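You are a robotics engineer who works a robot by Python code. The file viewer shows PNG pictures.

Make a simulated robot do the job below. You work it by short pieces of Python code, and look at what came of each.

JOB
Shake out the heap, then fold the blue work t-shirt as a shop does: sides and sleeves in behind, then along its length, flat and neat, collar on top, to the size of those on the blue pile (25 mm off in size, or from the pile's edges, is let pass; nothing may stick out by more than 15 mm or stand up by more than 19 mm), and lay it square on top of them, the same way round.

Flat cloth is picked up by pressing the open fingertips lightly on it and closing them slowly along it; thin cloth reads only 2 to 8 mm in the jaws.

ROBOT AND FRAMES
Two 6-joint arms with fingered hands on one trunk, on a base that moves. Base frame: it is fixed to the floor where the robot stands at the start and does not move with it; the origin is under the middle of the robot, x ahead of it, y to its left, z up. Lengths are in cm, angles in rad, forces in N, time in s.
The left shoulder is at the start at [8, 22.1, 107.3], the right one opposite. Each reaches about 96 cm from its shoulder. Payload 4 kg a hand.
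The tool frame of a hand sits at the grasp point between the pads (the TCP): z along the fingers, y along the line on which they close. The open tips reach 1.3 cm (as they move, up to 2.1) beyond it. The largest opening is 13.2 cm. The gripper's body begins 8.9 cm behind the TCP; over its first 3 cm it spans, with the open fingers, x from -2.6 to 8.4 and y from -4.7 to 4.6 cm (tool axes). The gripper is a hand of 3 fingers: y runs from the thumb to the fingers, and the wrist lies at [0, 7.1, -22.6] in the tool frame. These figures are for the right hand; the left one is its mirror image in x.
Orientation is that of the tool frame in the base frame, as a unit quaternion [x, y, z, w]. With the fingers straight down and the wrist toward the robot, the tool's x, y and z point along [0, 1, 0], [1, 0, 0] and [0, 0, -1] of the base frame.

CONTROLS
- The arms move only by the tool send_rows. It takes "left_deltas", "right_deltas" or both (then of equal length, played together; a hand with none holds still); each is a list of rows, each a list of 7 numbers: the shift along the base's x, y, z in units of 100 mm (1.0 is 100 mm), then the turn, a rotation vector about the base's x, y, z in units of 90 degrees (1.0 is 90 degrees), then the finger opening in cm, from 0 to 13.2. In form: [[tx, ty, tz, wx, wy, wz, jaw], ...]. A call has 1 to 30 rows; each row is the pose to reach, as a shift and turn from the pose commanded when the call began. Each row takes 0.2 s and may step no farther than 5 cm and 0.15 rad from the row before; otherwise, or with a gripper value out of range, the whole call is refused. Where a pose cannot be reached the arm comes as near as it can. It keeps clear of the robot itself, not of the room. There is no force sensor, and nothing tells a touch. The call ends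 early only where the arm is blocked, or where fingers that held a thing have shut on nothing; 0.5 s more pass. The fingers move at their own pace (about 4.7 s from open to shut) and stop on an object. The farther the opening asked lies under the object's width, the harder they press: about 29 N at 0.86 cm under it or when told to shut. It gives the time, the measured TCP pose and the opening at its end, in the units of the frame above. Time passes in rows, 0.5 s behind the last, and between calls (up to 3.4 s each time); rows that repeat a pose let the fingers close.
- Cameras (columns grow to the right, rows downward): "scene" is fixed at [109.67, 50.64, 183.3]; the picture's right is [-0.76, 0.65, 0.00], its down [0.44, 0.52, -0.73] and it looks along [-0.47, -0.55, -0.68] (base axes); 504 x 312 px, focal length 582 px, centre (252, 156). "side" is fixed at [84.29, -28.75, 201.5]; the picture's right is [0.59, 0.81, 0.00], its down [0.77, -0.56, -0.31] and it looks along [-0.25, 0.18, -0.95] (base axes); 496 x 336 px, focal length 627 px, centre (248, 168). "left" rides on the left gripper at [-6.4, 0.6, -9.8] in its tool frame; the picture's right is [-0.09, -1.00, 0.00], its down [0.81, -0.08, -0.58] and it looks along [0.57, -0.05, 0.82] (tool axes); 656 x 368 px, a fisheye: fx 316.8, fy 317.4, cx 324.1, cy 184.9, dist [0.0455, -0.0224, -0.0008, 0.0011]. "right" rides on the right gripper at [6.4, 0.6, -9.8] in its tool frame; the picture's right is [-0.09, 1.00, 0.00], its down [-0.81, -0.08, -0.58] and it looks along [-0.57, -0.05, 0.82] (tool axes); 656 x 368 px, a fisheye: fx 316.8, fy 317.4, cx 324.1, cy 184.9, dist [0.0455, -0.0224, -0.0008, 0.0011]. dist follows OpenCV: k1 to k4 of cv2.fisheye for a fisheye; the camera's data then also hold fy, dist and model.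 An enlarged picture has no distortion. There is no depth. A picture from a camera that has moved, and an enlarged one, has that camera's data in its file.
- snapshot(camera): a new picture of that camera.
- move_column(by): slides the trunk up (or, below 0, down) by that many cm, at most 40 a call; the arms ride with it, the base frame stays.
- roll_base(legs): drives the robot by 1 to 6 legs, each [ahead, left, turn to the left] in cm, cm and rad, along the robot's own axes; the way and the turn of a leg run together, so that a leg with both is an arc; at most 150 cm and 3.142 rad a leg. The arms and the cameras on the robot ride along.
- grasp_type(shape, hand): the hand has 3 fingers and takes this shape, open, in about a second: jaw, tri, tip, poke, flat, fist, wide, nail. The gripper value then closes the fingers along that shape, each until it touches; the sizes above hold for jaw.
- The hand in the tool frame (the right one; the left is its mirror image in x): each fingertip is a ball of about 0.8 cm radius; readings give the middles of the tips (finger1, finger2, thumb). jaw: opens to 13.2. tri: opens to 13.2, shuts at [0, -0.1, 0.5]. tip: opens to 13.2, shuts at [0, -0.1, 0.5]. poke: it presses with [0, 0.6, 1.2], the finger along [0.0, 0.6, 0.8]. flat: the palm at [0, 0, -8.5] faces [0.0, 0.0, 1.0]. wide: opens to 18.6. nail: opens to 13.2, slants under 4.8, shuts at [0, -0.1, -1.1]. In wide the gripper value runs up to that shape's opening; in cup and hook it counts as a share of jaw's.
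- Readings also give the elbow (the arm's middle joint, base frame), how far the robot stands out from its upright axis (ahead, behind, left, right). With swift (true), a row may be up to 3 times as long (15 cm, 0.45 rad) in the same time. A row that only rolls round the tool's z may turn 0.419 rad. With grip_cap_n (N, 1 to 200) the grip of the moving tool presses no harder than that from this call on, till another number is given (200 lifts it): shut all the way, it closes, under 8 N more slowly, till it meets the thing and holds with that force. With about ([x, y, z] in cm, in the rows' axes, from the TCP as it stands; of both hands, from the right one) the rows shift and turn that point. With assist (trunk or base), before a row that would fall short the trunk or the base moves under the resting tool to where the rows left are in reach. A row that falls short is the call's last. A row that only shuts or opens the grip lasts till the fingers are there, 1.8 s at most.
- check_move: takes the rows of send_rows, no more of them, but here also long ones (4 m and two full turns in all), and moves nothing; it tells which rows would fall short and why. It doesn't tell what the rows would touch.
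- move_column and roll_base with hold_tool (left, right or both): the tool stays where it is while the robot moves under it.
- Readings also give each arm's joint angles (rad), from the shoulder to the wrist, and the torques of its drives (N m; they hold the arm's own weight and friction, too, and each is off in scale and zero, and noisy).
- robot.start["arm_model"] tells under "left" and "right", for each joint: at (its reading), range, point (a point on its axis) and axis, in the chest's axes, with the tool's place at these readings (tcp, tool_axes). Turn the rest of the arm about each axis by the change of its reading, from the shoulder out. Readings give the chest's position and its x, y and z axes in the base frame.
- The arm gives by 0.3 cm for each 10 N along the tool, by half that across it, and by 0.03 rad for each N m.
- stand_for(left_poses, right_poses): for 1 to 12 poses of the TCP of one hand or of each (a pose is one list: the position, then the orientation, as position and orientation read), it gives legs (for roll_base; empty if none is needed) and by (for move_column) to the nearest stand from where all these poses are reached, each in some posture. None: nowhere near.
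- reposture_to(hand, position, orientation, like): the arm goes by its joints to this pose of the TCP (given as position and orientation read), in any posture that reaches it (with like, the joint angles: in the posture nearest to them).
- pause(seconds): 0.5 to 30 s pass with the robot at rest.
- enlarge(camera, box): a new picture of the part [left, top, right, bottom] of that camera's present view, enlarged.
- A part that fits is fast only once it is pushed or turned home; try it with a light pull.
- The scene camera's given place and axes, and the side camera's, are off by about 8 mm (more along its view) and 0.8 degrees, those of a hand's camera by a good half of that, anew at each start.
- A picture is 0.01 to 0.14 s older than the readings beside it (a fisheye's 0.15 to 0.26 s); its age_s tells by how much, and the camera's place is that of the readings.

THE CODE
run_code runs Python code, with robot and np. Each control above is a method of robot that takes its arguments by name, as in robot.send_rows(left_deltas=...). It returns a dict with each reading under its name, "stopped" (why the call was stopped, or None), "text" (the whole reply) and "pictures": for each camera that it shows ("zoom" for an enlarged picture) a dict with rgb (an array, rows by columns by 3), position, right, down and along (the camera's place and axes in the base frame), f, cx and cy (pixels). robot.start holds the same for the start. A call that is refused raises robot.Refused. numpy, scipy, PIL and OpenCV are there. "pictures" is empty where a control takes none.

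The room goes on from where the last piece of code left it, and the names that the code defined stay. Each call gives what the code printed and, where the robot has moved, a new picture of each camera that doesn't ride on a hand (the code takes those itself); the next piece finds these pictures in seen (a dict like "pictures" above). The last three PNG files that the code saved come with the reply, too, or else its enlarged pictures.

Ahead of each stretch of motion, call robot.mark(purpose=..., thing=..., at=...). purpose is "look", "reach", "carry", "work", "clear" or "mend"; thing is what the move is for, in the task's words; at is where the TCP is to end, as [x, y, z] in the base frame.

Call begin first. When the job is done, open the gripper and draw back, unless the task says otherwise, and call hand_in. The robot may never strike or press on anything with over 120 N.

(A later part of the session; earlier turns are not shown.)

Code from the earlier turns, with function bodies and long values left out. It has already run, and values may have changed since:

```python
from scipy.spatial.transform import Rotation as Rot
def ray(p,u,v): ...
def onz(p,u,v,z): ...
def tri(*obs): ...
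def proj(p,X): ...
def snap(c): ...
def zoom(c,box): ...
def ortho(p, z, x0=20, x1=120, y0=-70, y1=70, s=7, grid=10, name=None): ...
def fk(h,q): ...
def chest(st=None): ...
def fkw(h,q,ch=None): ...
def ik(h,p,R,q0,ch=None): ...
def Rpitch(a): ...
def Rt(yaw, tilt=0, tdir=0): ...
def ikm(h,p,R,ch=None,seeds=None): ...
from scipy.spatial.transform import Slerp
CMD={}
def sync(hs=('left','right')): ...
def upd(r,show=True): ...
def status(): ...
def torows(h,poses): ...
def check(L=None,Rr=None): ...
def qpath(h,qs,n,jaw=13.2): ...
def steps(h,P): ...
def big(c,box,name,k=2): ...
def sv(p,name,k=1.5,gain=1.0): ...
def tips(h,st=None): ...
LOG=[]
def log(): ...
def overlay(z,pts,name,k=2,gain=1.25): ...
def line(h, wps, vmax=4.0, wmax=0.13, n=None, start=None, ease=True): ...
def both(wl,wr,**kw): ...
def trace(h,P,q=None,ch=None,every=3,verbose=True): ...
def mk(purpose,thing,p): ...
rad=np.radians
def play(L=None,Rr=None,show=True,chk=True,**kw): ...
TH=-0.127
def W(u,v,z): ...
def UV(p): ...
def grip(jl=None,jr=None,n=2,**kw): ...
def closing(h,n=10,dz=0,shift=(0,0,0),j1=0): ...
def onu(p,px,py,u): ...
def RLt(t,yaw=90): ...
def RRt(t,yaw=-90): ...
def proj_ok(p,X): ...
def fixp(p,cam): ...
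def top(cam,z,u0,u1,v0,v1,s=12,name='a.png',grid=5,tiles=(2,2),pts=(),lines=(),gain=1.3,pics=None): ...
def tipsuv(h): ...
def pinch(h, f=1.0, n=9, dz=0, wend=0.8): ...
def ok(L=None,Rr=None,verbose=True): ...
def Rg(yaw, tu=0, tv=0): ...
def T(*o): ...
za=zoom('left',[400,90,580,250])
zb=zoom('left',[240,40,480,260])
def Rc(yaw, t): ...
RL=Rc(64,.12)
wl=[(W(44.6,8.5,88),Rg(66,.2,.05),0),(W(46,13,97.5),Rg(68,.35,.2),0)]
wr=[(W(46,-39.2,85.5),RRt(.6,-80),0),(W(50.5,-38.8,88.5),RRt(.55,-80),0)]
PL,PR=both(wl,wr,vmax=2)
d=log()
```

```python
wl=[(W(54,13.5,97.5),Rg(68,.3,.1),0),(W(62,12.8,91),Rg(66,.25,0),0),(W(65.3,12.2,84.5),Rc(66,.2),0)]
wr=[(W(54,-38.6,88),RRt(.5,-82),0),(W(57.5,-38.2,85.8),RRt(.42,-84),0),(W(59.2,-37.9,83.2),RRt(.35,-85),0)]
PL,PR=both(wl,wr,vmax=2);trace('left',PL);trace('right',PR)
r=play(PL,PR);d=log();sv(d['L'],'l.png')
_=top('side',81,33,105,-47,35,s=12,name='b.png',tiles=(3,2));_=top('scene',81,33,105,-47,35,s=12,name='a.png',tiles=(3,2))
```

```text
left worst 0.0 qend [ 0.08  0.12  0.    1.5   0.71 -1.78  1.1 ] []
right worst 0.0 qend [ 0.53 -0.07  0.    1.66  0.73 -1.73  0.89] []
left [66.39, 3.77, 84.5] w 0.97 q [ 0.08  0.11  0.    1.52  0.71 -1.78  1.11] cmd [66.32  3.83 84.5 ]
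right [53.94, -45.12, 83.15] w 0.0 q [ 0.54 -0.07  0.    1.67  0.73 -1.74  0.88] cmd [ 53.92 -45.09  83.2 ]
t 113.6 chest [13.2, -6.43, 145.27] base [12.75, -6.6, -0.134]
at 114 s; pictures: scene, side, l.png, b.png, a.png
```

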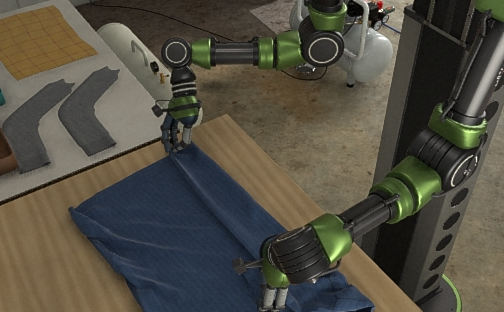

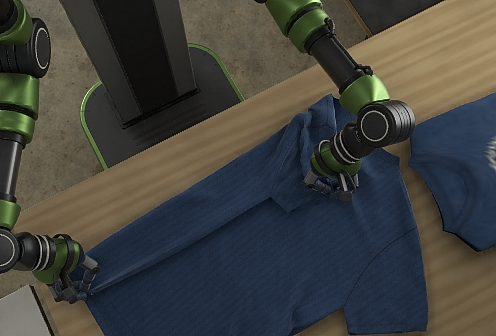

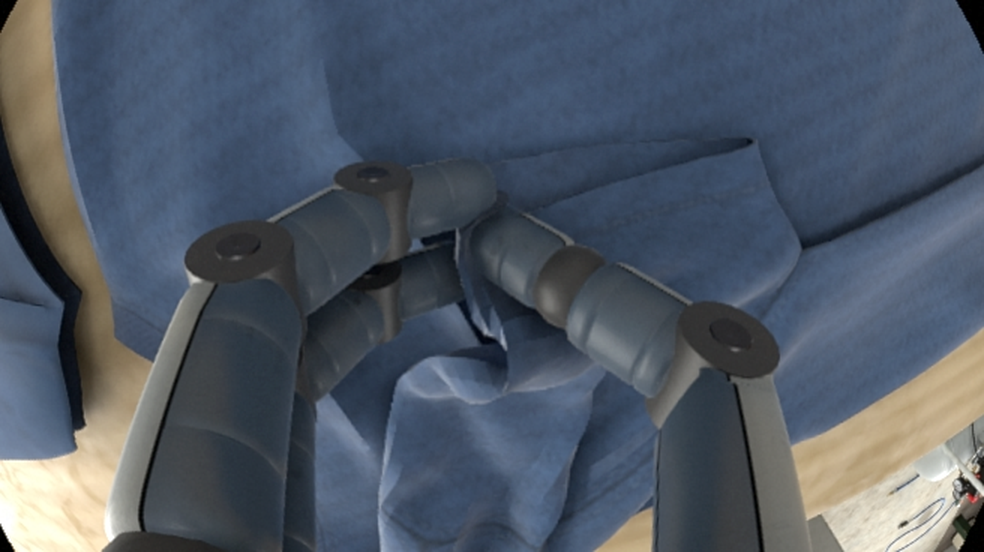

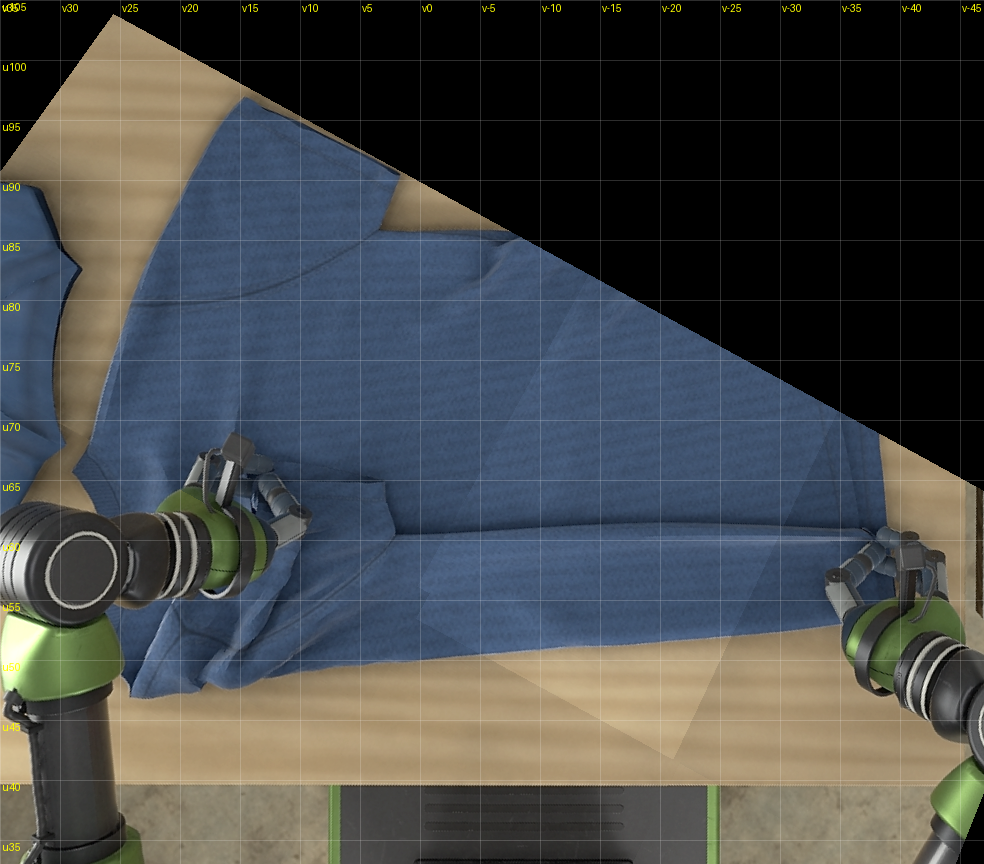

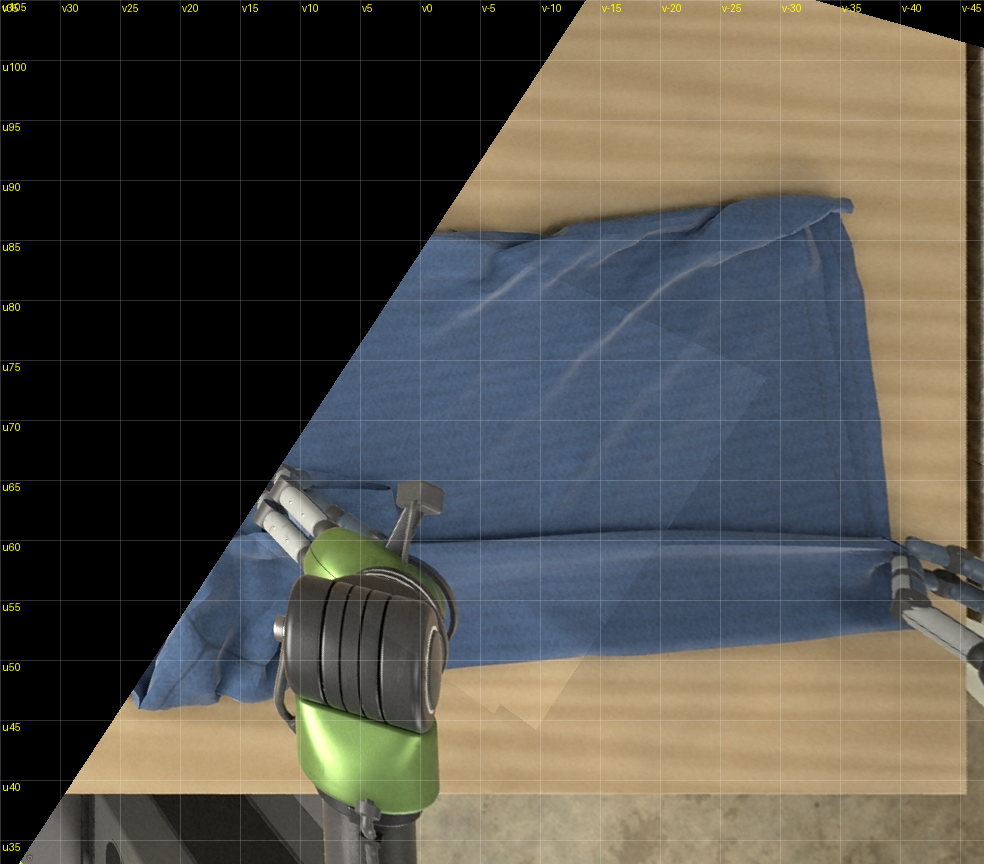

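```python
mk('work','fold the near side and sleeve in',W(62,9.5,83.5))
wl=[(W(58,11.5,92),Rg(66,.25,0),0),(W(49,10.5,96),Rg(68,.3,.12),0),(W(57,9.8,92),Rg(66,.25,0),0),(W(62,9.5,84),Rc(66,.2),0)]
wr=[(W(55.5,-38.3,86),RRt(.42,-84),0),(W(51,-38.8,86.8),RRt(.52,-82),0),(W(53.5,-38.6,85.8),RRt(.47,-83),0),(W(55.8,-38.3,83),RRt(.38,-85),0)]
def both2(wl,wr,vmax=2.5,wmax=.12,ease=True):
    # same timing for the waypoints of both hands
    from scipy.interpolate import PchipInterpolator
    Ws={}
    for h,w in(('left',wl),('right',wr)):
        A=[CMD[h]]+[list(x) for x in w]
        for i in range(1,len(A)):
            for k in range(3):
                if A[i][k] is None:A[i][k]=A[i-1][k]
        Ws[h]=A
    m=len(wl);seg=[max(max(np.linalg.norm(A[i+1][0]-A[i][0])/vmax,Rot.from_matrix(A[i+1][1]@A[i][1].T).magnitude()/wmax) for A in Ws.values()) for i in range(m)]
    T=np.r_[0,np.cumsum(np.maximum(seg,.5))];n=int(np.ceil(T[-1]*1.08))+(3 if ease else 0)
    w=np.minimum(1,np.minimum(np.arange(1,n+1),np.arange(n,0,-1))/3.+.05) if ease else np.ones(n)
    ts=np.minimum(np.cumsum(w)/w.sum()*T[-1],T[-1]);out=[]
    for h in('left','right'):
        A=Ws[h];P=np.array([a[0] for a in A]);fp=PchipInterpolator(T,P);fr=Slerp(T,Rot.from_matrix([a[1] for a in A]));J=[a[2] for a in A]
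        out.append([(np.array(fp(t)),fr(t).as_matrix(),float(np.interp(t,T,J))) for t in ts])
    return out
PL,PR=both2(wl,wr,vmax=2.2);trace('left',PL);trace('right',PR)
r=play(PL,PR);d=log();sv(d['L'],'l.png')
_=top('side',81,33,105,-47,35,s=12,name='b.png',tiles=(3,2));_=top('scene',81,33,105,-47,35,s=12,name='a.png',tiles=(3,2))
```

```text
left worst 0.0 qend [ 0.02  0.02  0.    1.6   0.72 -1.74  1.15] []
right worst 0.0 qend [ 0.61 -0.15  0.    1.73  0.73 -1.76  0.81] []
left [62.79, 1.5, 83.98] w 0.97 q [ 0.01  0.02  0.    1.61  0.72 -1.74  1.16] cmd [62.7   1.57 84.  ]
right [50.54, -45.11, 82.95] w 0.0 q [ 0.61 -0.16  0.    1.74  0.74 -1.76  0.8 ] cmd [ 50.5  -45.06  83.  ]
t 118.7 chest [13.17, -6.43, 145.27] base [12.75, -6.6, -0.134]
at 119 s; pictures: scene, side, l.png, b.png, a.png
```

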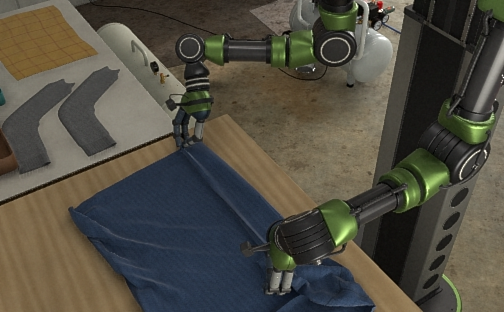

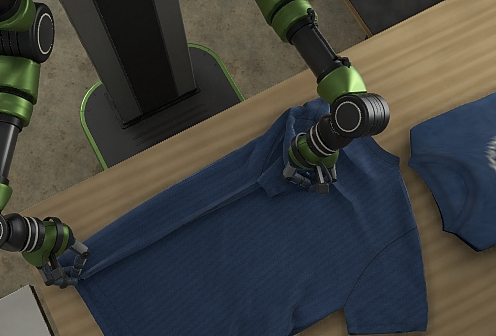

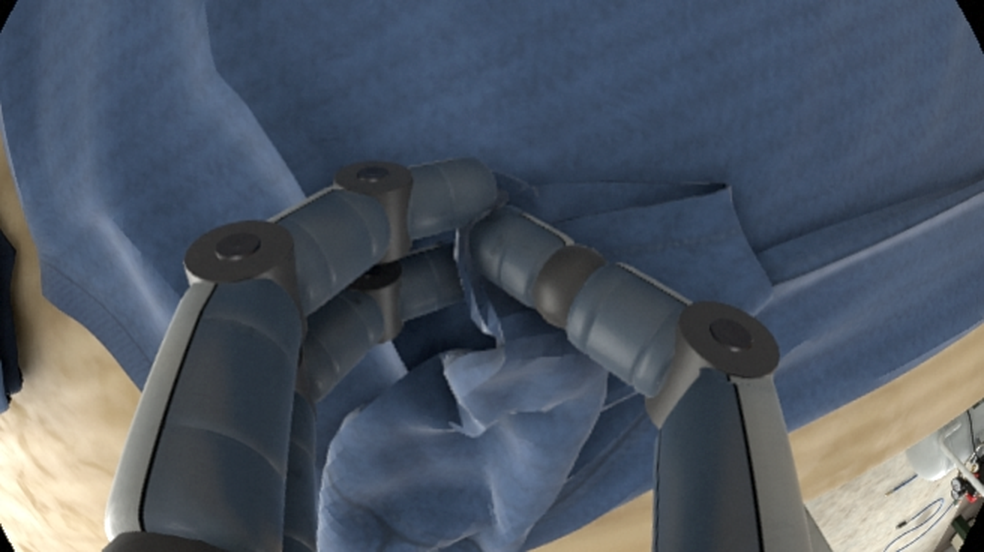

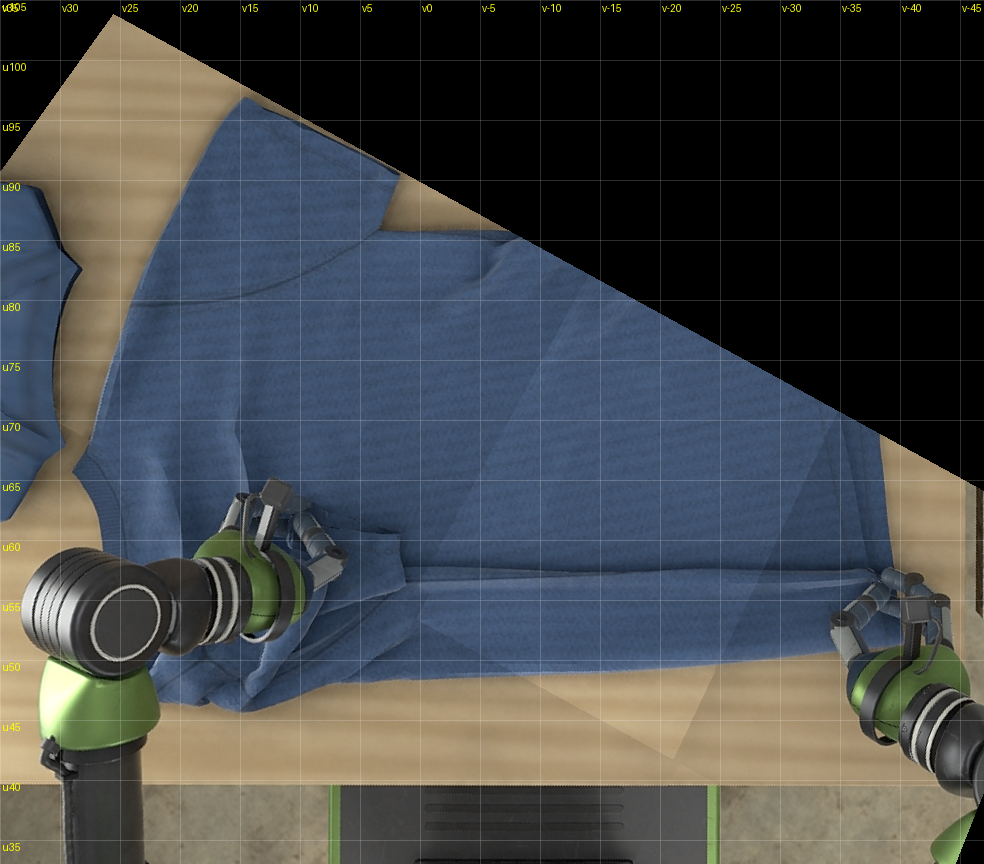

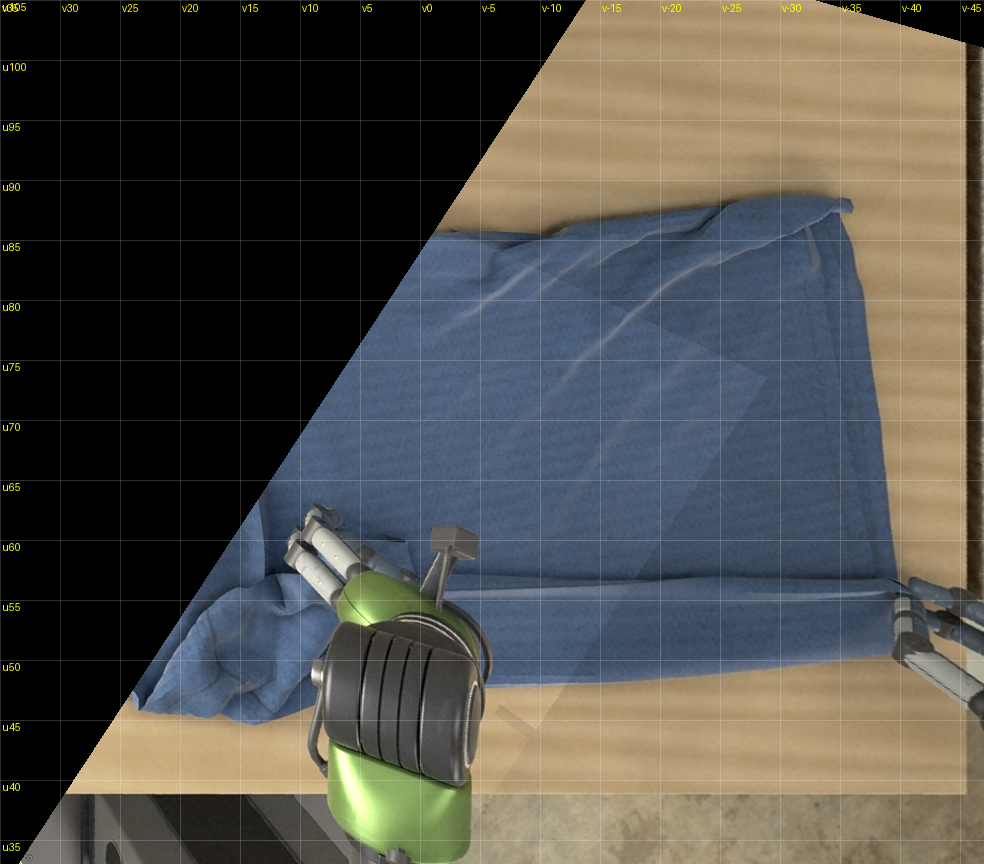

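```python
mk('clear','near side of the blue work t-shirt',W(62,9.5,90))
PL=line('left',[(W(62.3,9.5,83.2),None,3.2)],n=6,ease=False);PR=line('right',[(W(56,-39.2,82.6),None,3.2)],n=6,ease=False)
r=play(PL,PR,show=False)
mk('reach','far cuff and hem corner of the blue work t-shirt',W(82,-34,98))
PL,PR=both2([(W(62.5,9.8,88),None,4.2),(W(72,14,103),Rc(85,.4),5)],[(W(56.5,-40,87.5),RRt(.45,-85),4.2),(W(80,-34,99),RRt(.5,-85),5)],vmax=3)
trace('left',PL);trace('right',PR)
r=play(PL,PR);d=log()
_=top('side',81.5,38,72,-5,32,s=26,name='b.png',tiles=(2,2));_=top('left',81.5,38,72,-5,32,s=26,name='a.png',tiles=(2,2));_=top('right',80.8,68,98,-44,-6,s=26,name='c.png',tiles=(2,2))
```

```text
left worst 0.0 qend [ 0.11  0.2   0.    1.91  0.78 -1.79  1.54] []
right worst 0.0 qend [ 0.28  0.36  0.    1.54  0.79 -1.68  1.2 ] []
left [73.23, 4.71, 103.0] w 4.93 q [ 0.11  0.2   0.    1.92  0.78 -1.8   1.55] cmd [ 73.19   4.77 103.  ]
right [75.05, -43.92, 98.92] w 4.84 q [ 0.29  0.35  0.    1.56  0.79 -1.69  1.2 ] cmd [ 75.05 -43.86  99.  ]
t 124.3 chest [13.35, -6.44, 145.27] base [12.75, -6.6, -0.134]
at 124 s; pictures: scene, side, b.png, a.png, c.png
```

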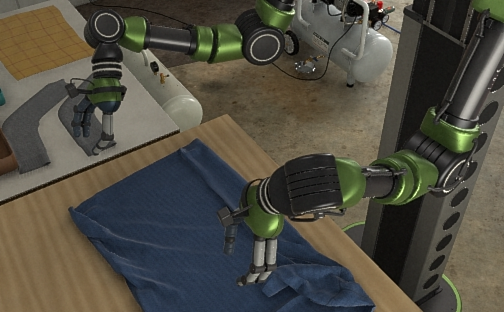

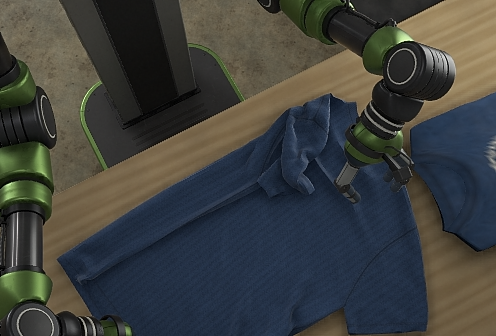

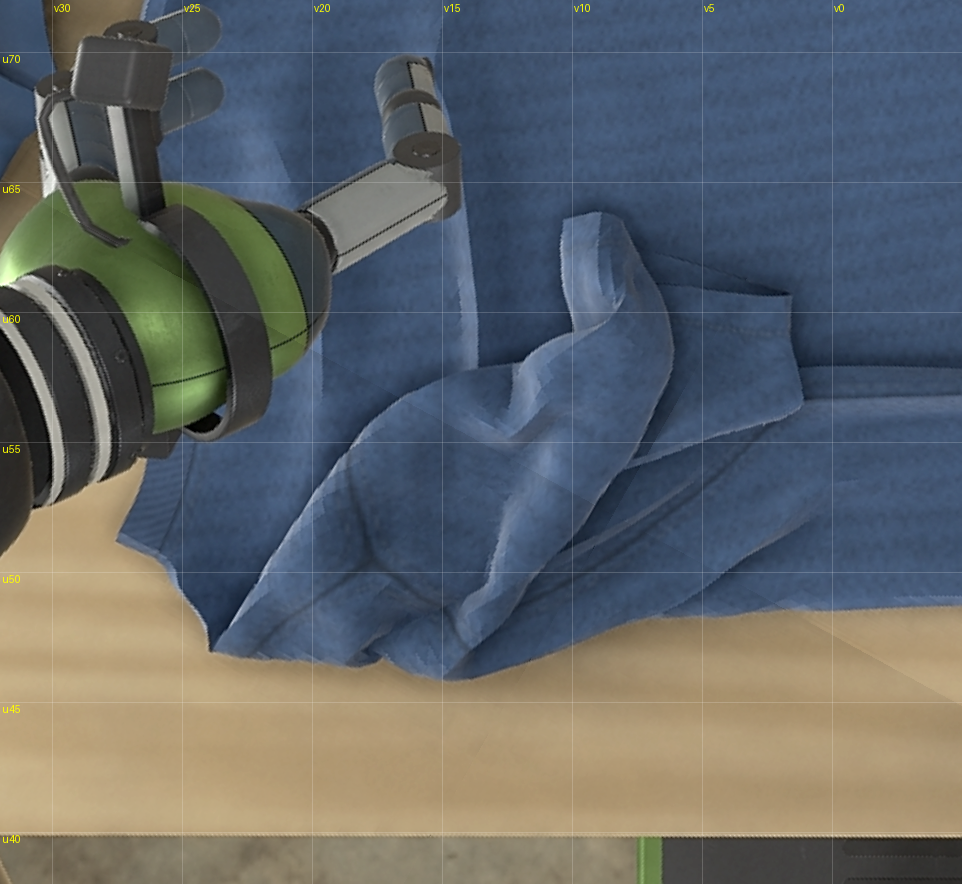

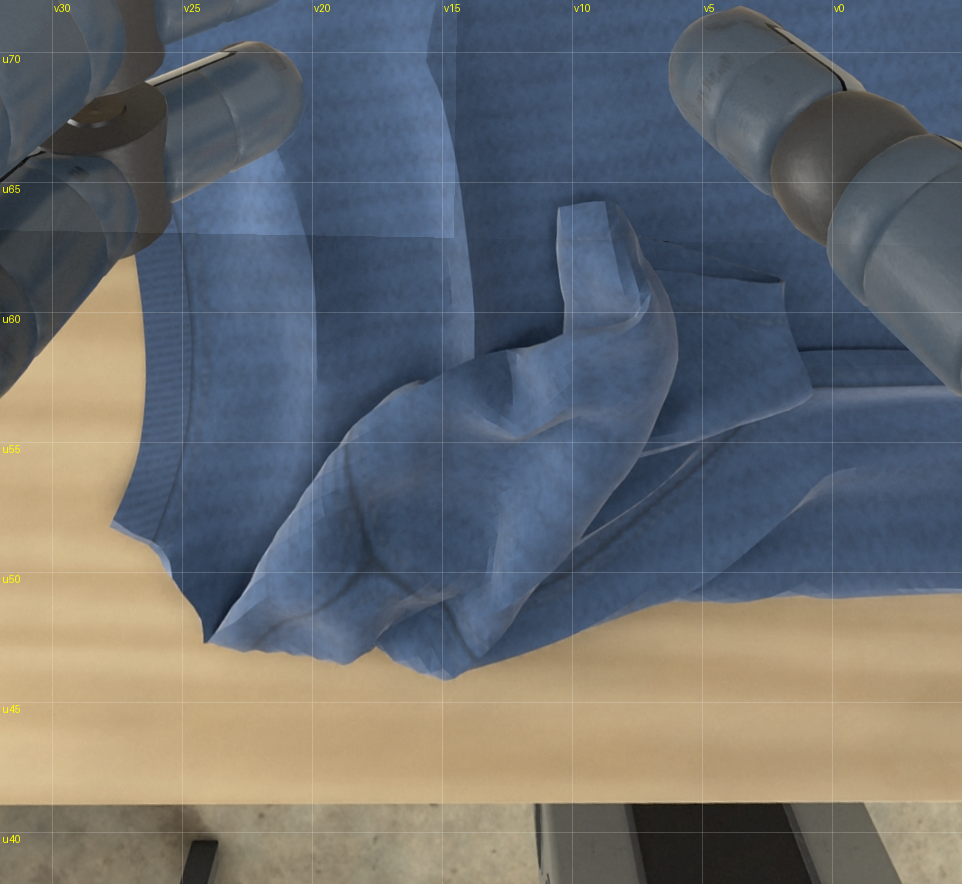

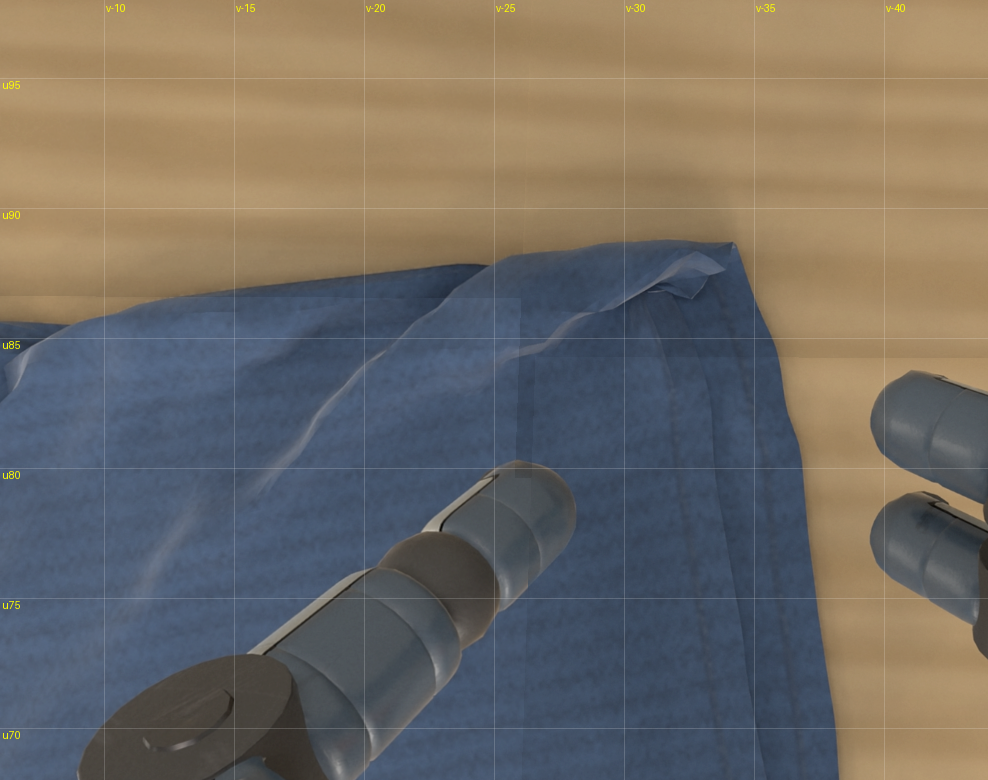

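```python
d=LOG[-1]
uv=proj(d['R'],W(85,-29,81));print(uv)
z=zoom('right',[int(uv[0]-90),int(uv[1]-60),int(uv[0]+70),int(uv[1]+60)]);overlay(z,[],'a.png',1.5)
z=zoom('scene',[55,190,150,290]);overlay(z,[],'b.png',2)
zsl=zoom('scene',[255,250,385,312]);overlay(zsl,[],'c.png',2.2)
```

```text
[270.19 106.91]
at 124 s; pictures: a.png, b.png, c.png
```

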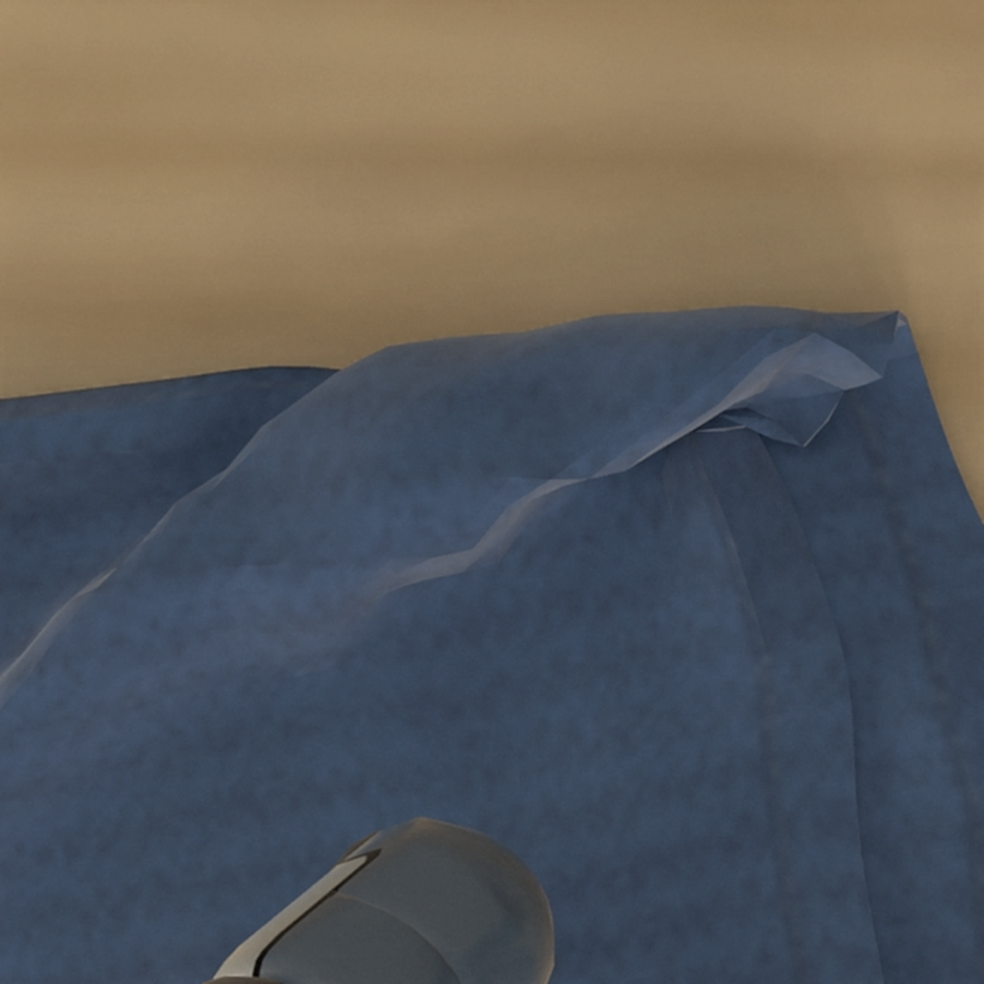

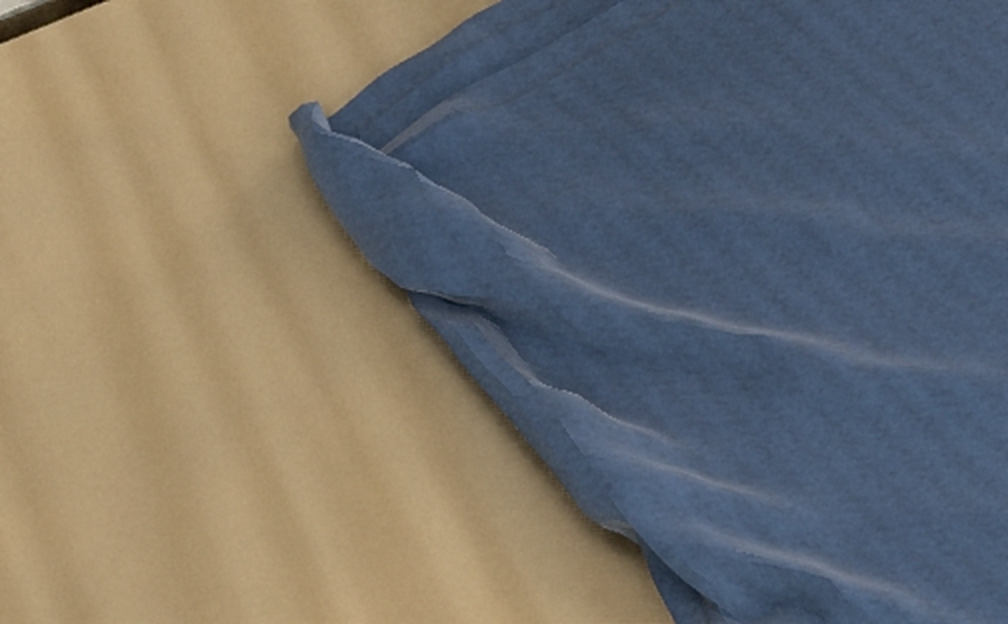

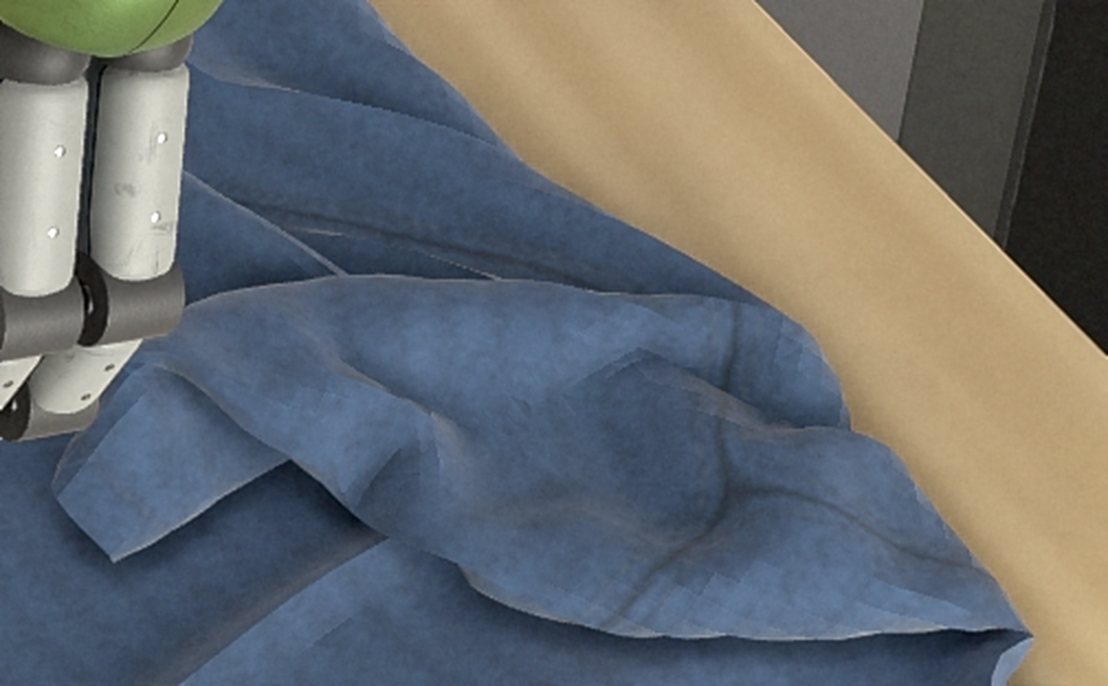

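```python
def px_of(p,u,v,z): return proj(p,W(u,v,z))
def T2(*o):
    x,e=tri(*o);return UV(x),np.round(e,2)
Dn=snap('side');Ln=snap('left');Sn=snap('scene');Rn=snap('right')
# ortho readings -> pixels
print('C',T2((Dn,*px_of(Dn,63.6,10.35,81.5)),(Ln,*px_of(Ln,64.0,10.55,81.5)),(zsl,115/2.2,561/2.2)))
print('C2',T2((Dn,*px_of(Dn,63.85,8.8,81.5)),(Ln,*px_of(Ln,64.25,8.7,81.5)),(zsl,55/2.2,490/2.2)))
print('cuff bottom',T2((Dn,*px_of(Dn,60.65,1.55,81.5)),(Ln,*px_of(Ln,61.15,1.85,81.5))))
print('SP',T2((Dn,*px_of(Dn,50.3,17.9,81.5)),(Ln,*px_of(Ln,50.3,17.8,81.5)),(zsl,730/2.2,490/2.2)))
zc=zoom('scene',[55,190,150,290]);zr=zoom('right',[180,46,340,166])
print('hem tip',T2((zc,315/2,102/2),(zr,882/1.5,376/1.5)),T2((zc,290/2,120/2),(zr,900/1.5,312/1.5)),T2((zc,330/2,130/2),(zr,805/1.5,445/1.5)))
z=zoom('left',[330,150,470,290]);overlay(z,[],'a.png',1.5)
z=zoom('side',[255,140,335,205]);overlay(z,[],'b.png',2)
```

```text
C (array([63.6 , 10.43, 81.76]), array([0.14, 0.48, 0.51]))
C2 (array([64.11,  8.68, 82.84]), array([0.16, 0.56, 0.52]))
cuff bottom (array([60.67,  1.61, 80.77]), array([0.19, 0.19]))
SP (array([50.66, 17.55, 82.79]), array([0.04, 0.49, 0.51]))
hem tip (array([ 87.38, -34.  ,  82.86]), array([0.2, 0.2])) (array([ 88.44, -34.27,  82.25]), array([0.15, 0.15])) (array([ 86.9 , -32.87,  82.15]), array([0.65, 0.65]))
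at 124 s; pictures: a.png, b.png
```

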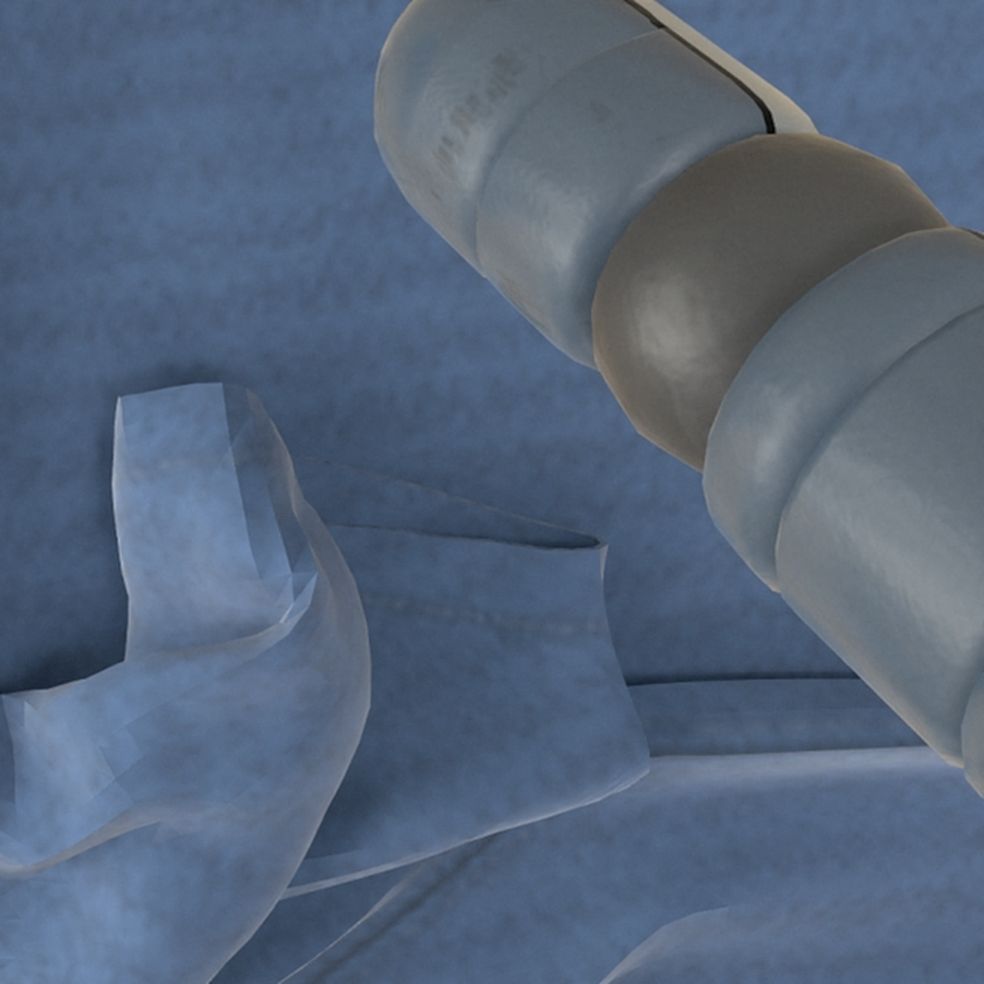

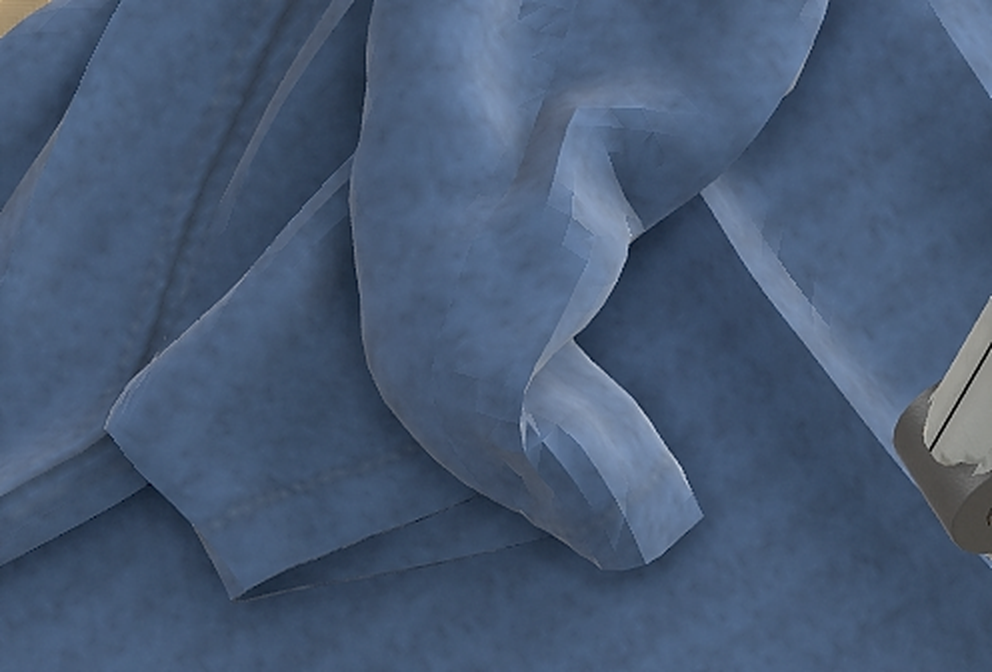

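```python
RL=Rg(84,.2,-.1)
mk('reach','near cuff of the blue work t-shirt',W(62.3,10.7,82.5))
PL=line('left',[(W(63.5,11.2,88),RL,2.6),(W(62.3,10.9,82.55),RL,2.6)],vmax=2.5);trace('left',PL)
r=play(PL);print(tipsuv('left'));d=log();sv(d['L'],'l.png')
```

```text
left worst 0.0 qend [ 0.08 -0.03  0.    1.6   0.8  -1.55  1.3 ] []
left [63.13, 2.89, 82.55] w 2.51 q [ 0.08 -0.03  0.    1.61  0.8  -1.55  1.31] cmd [63.18  2.92 82.55]
right [75.05, -43.9, 98.92] w 4.84 q [ 0.29  0.35  0.    1.56  0.79 -1.69  1.2 ] cmd [ 75.05 -43.86  99.  ]
t 127.0 chest [13.26, -6.44, 145.27] base [12.74, -6.6, -0.134]
[[63.81 12.74 82.05]
 [61.37 13.2  81.61]
 [62.08  8.61 82.25]]
at 127 s; pictures: scene, side, l.png
```

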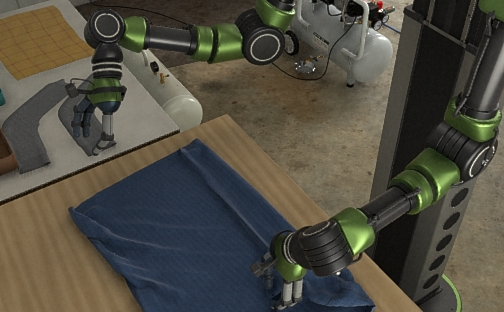

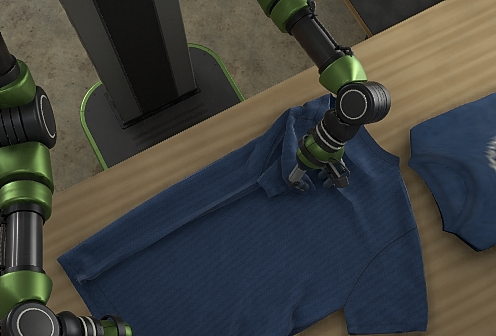

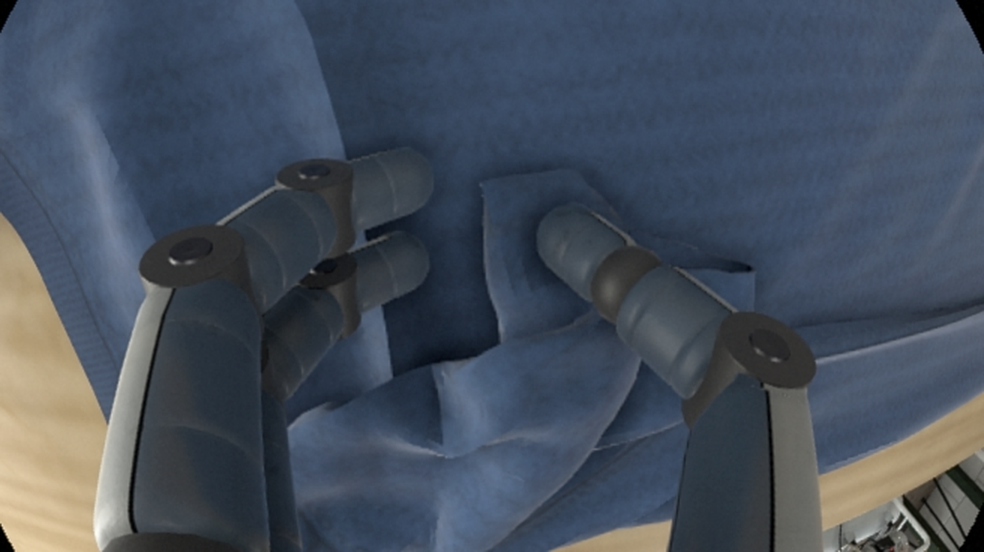

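```python
mk('work','lay the near sleeve flat on the back',W(66,12.5,83.5))
r=play(pinch('left',.7,n=6),chk=False)
PL=line('left',[(W(61,11.5,88),Rg(80,.22,0),0),(W(54,12,97),Rg(72,.3,.1),0),(W(48,12,101),Rg(68,.4,.22),0)],vmax=2.2);trace('left',PL)
r=play(PL);d=log();sv(d['L'],'l.png')
z=zoom('scene',[250,170,420,312]);overlay(z,[],'a.png',2)
z=zoom('side',[210,60,380,210]);overlay(z,[],'b.png',2)
```

```text
left [62.99, 2.27, 82.58] w 0.21 q [ 0.06 -0.04  0.    1.61  0.8  -1.54  1.32] cmd [63.03  2.31 82.55]
right [75.05, -43.9, 98.92] w 4.84 q [ 0.29  0.35  0.    1.56  0.79 -1.69  1.2 ] cmd [ 75.05 -43.86  99.  ]
t 129.2 chest [13.26, -6.44, 145.27] base [12.75, -6.6, -0.134]
left worst 0.0 qend [-0.19 -0.4   0.    2.51  0.41 -1.89  1.46] []
left [49.17, 5.79, 101.03] w 0.2 q [-0.19 -0.4   0.    2.52  0.41 -1.9   1.46] cmd [ 49.13   5.82 101.  ]
right [75.06, -43.91, 98.92] w 4.84 q [ 0.29  0.35  0.    1.55  0.79 -1.69  1.2 ] cmd [ 75.05 -43.86  99.  ]
t 132.5 chest [13.19, -6.44, 145.27] base [12.75, -6.6, -0.134]
at 133 s; pictures: scene, side, l.png, a.png, b.png
```

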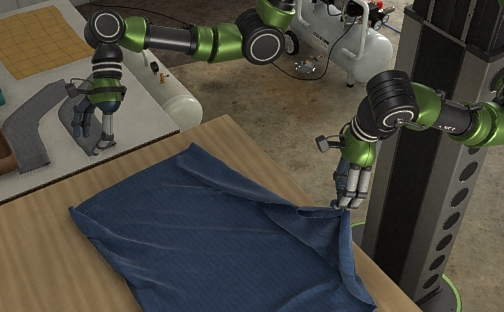

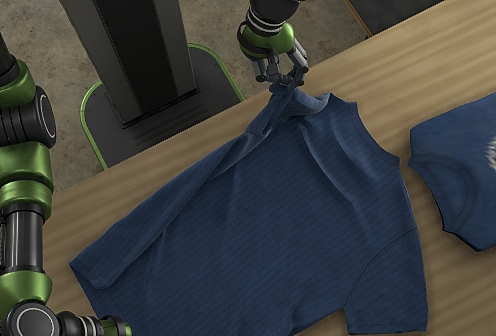

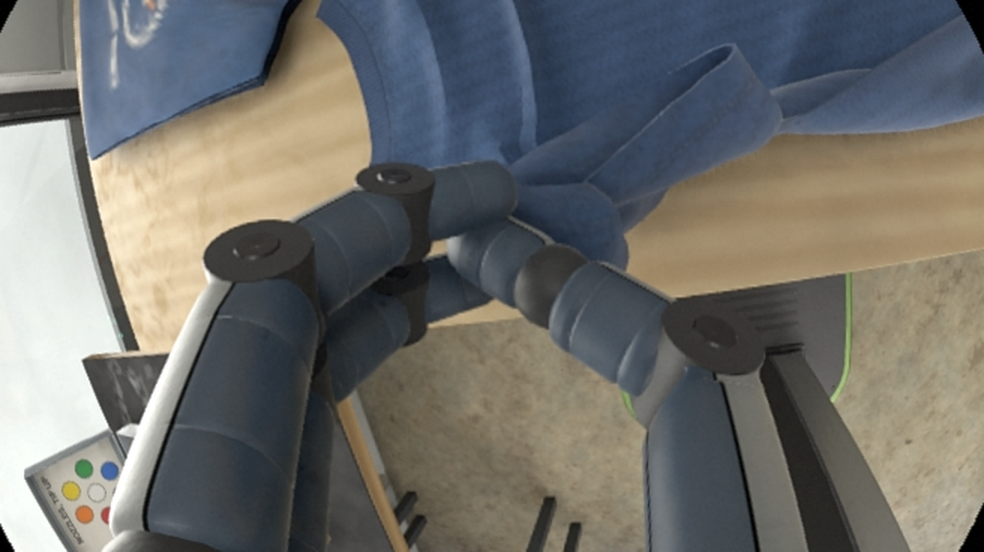

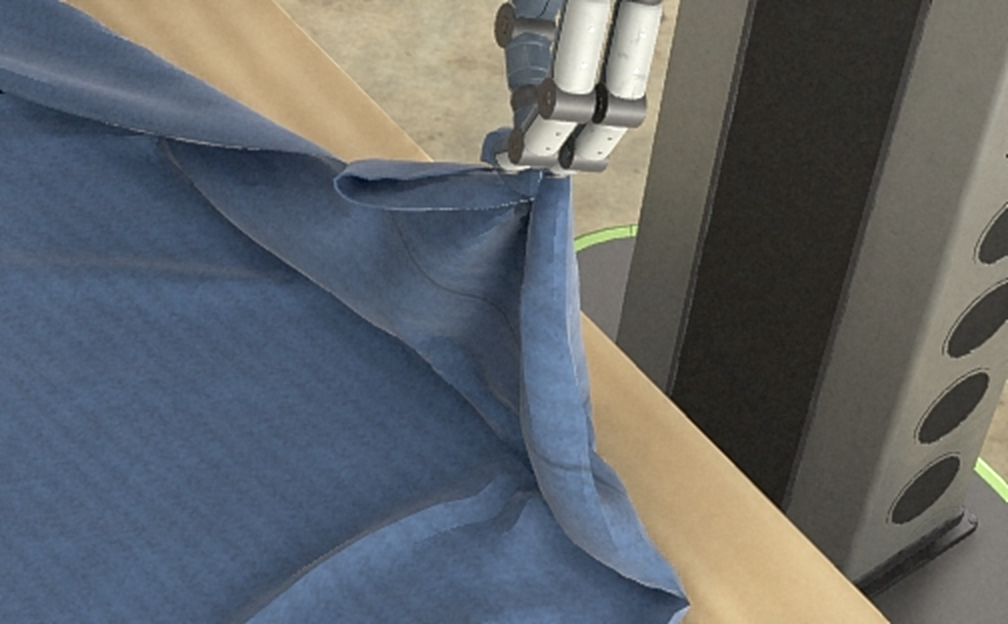

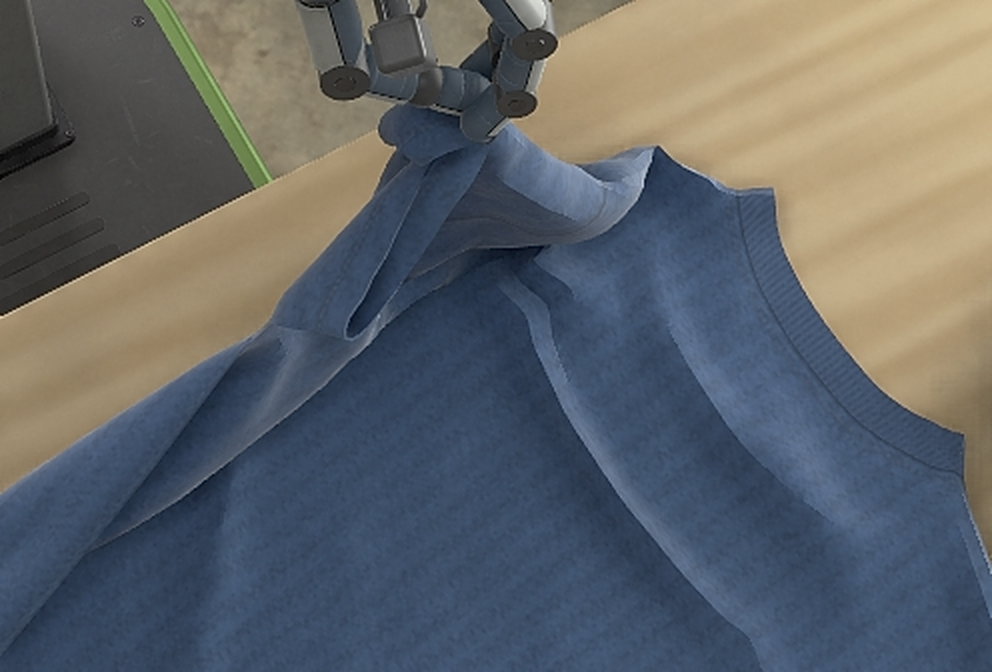

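```python
mk('mend','near sleeve of the blue work t-shirt',W(63,7.5,83.5))
PL,PR=both2([(W(55,9.5,95),Rg(70,.3,.1),0),(W(61,7.8,88),Rg(72,.22,0),0),(W(63.3,7.3,83.3),Rg(72,.2,-.05),0)],[(W(72,-34,97),RRt(.48,-85),4.5),(W(63,-35,94),RRt(.46,-85),4.5),(W(58,-35,92),RRt(.45,-85),4.5)],vmax=2.4)
trace('left',PL);trace('right',PR)
r=play(PL,PR,show=False)
PL=line('left',[(W(63.3,7.8,83.1),None,2.4)],n=5,ease=False);PL+=line('left',[(W(63.5,9,87),None,3),(W(64,10,94),Rg(80,.35,0),3)],start=PL[-1],vmax=2.5)
r=play(PL);d=log()
_=top('side',81.3,38,75,-45,32,s=13,name='b.png',tiles=(3,2));_=top('left',82,42,72,-5,28,s=28,name='a.png',tiles=(2,2));_=top('right',81,44,70,-44,-14,s=28,name='c.png',tiles=(2,2))
```

```text
left worst 0.0 qend [-0.05  0.03  0.    1.58  0.71 -1.61  1.27] []
right worst 0.0 qend [ 0.51 -0.18  0.    2.    0.8  -1.82  1.02] []
left [64.73, 1.79, 94.04] w 2.91 q [-0.01 -0.05  0.    1.96  0.69 -1.67  1.44] cmd [64.75  1.81 94.  ]
right [53.13, -42.12, 91.92] w 4.47 q [ 0.51 -0.18  0.    2.    0.8  -1.82  1.01] cmd [ 53.1  -42.06  92.  ]
t 139.1 chest [13.14, -6.41, 145.27] base [12.75, -6.6, -0.134]
at 139 s; pictures: scene, side, b.png, a.png, c.png
```

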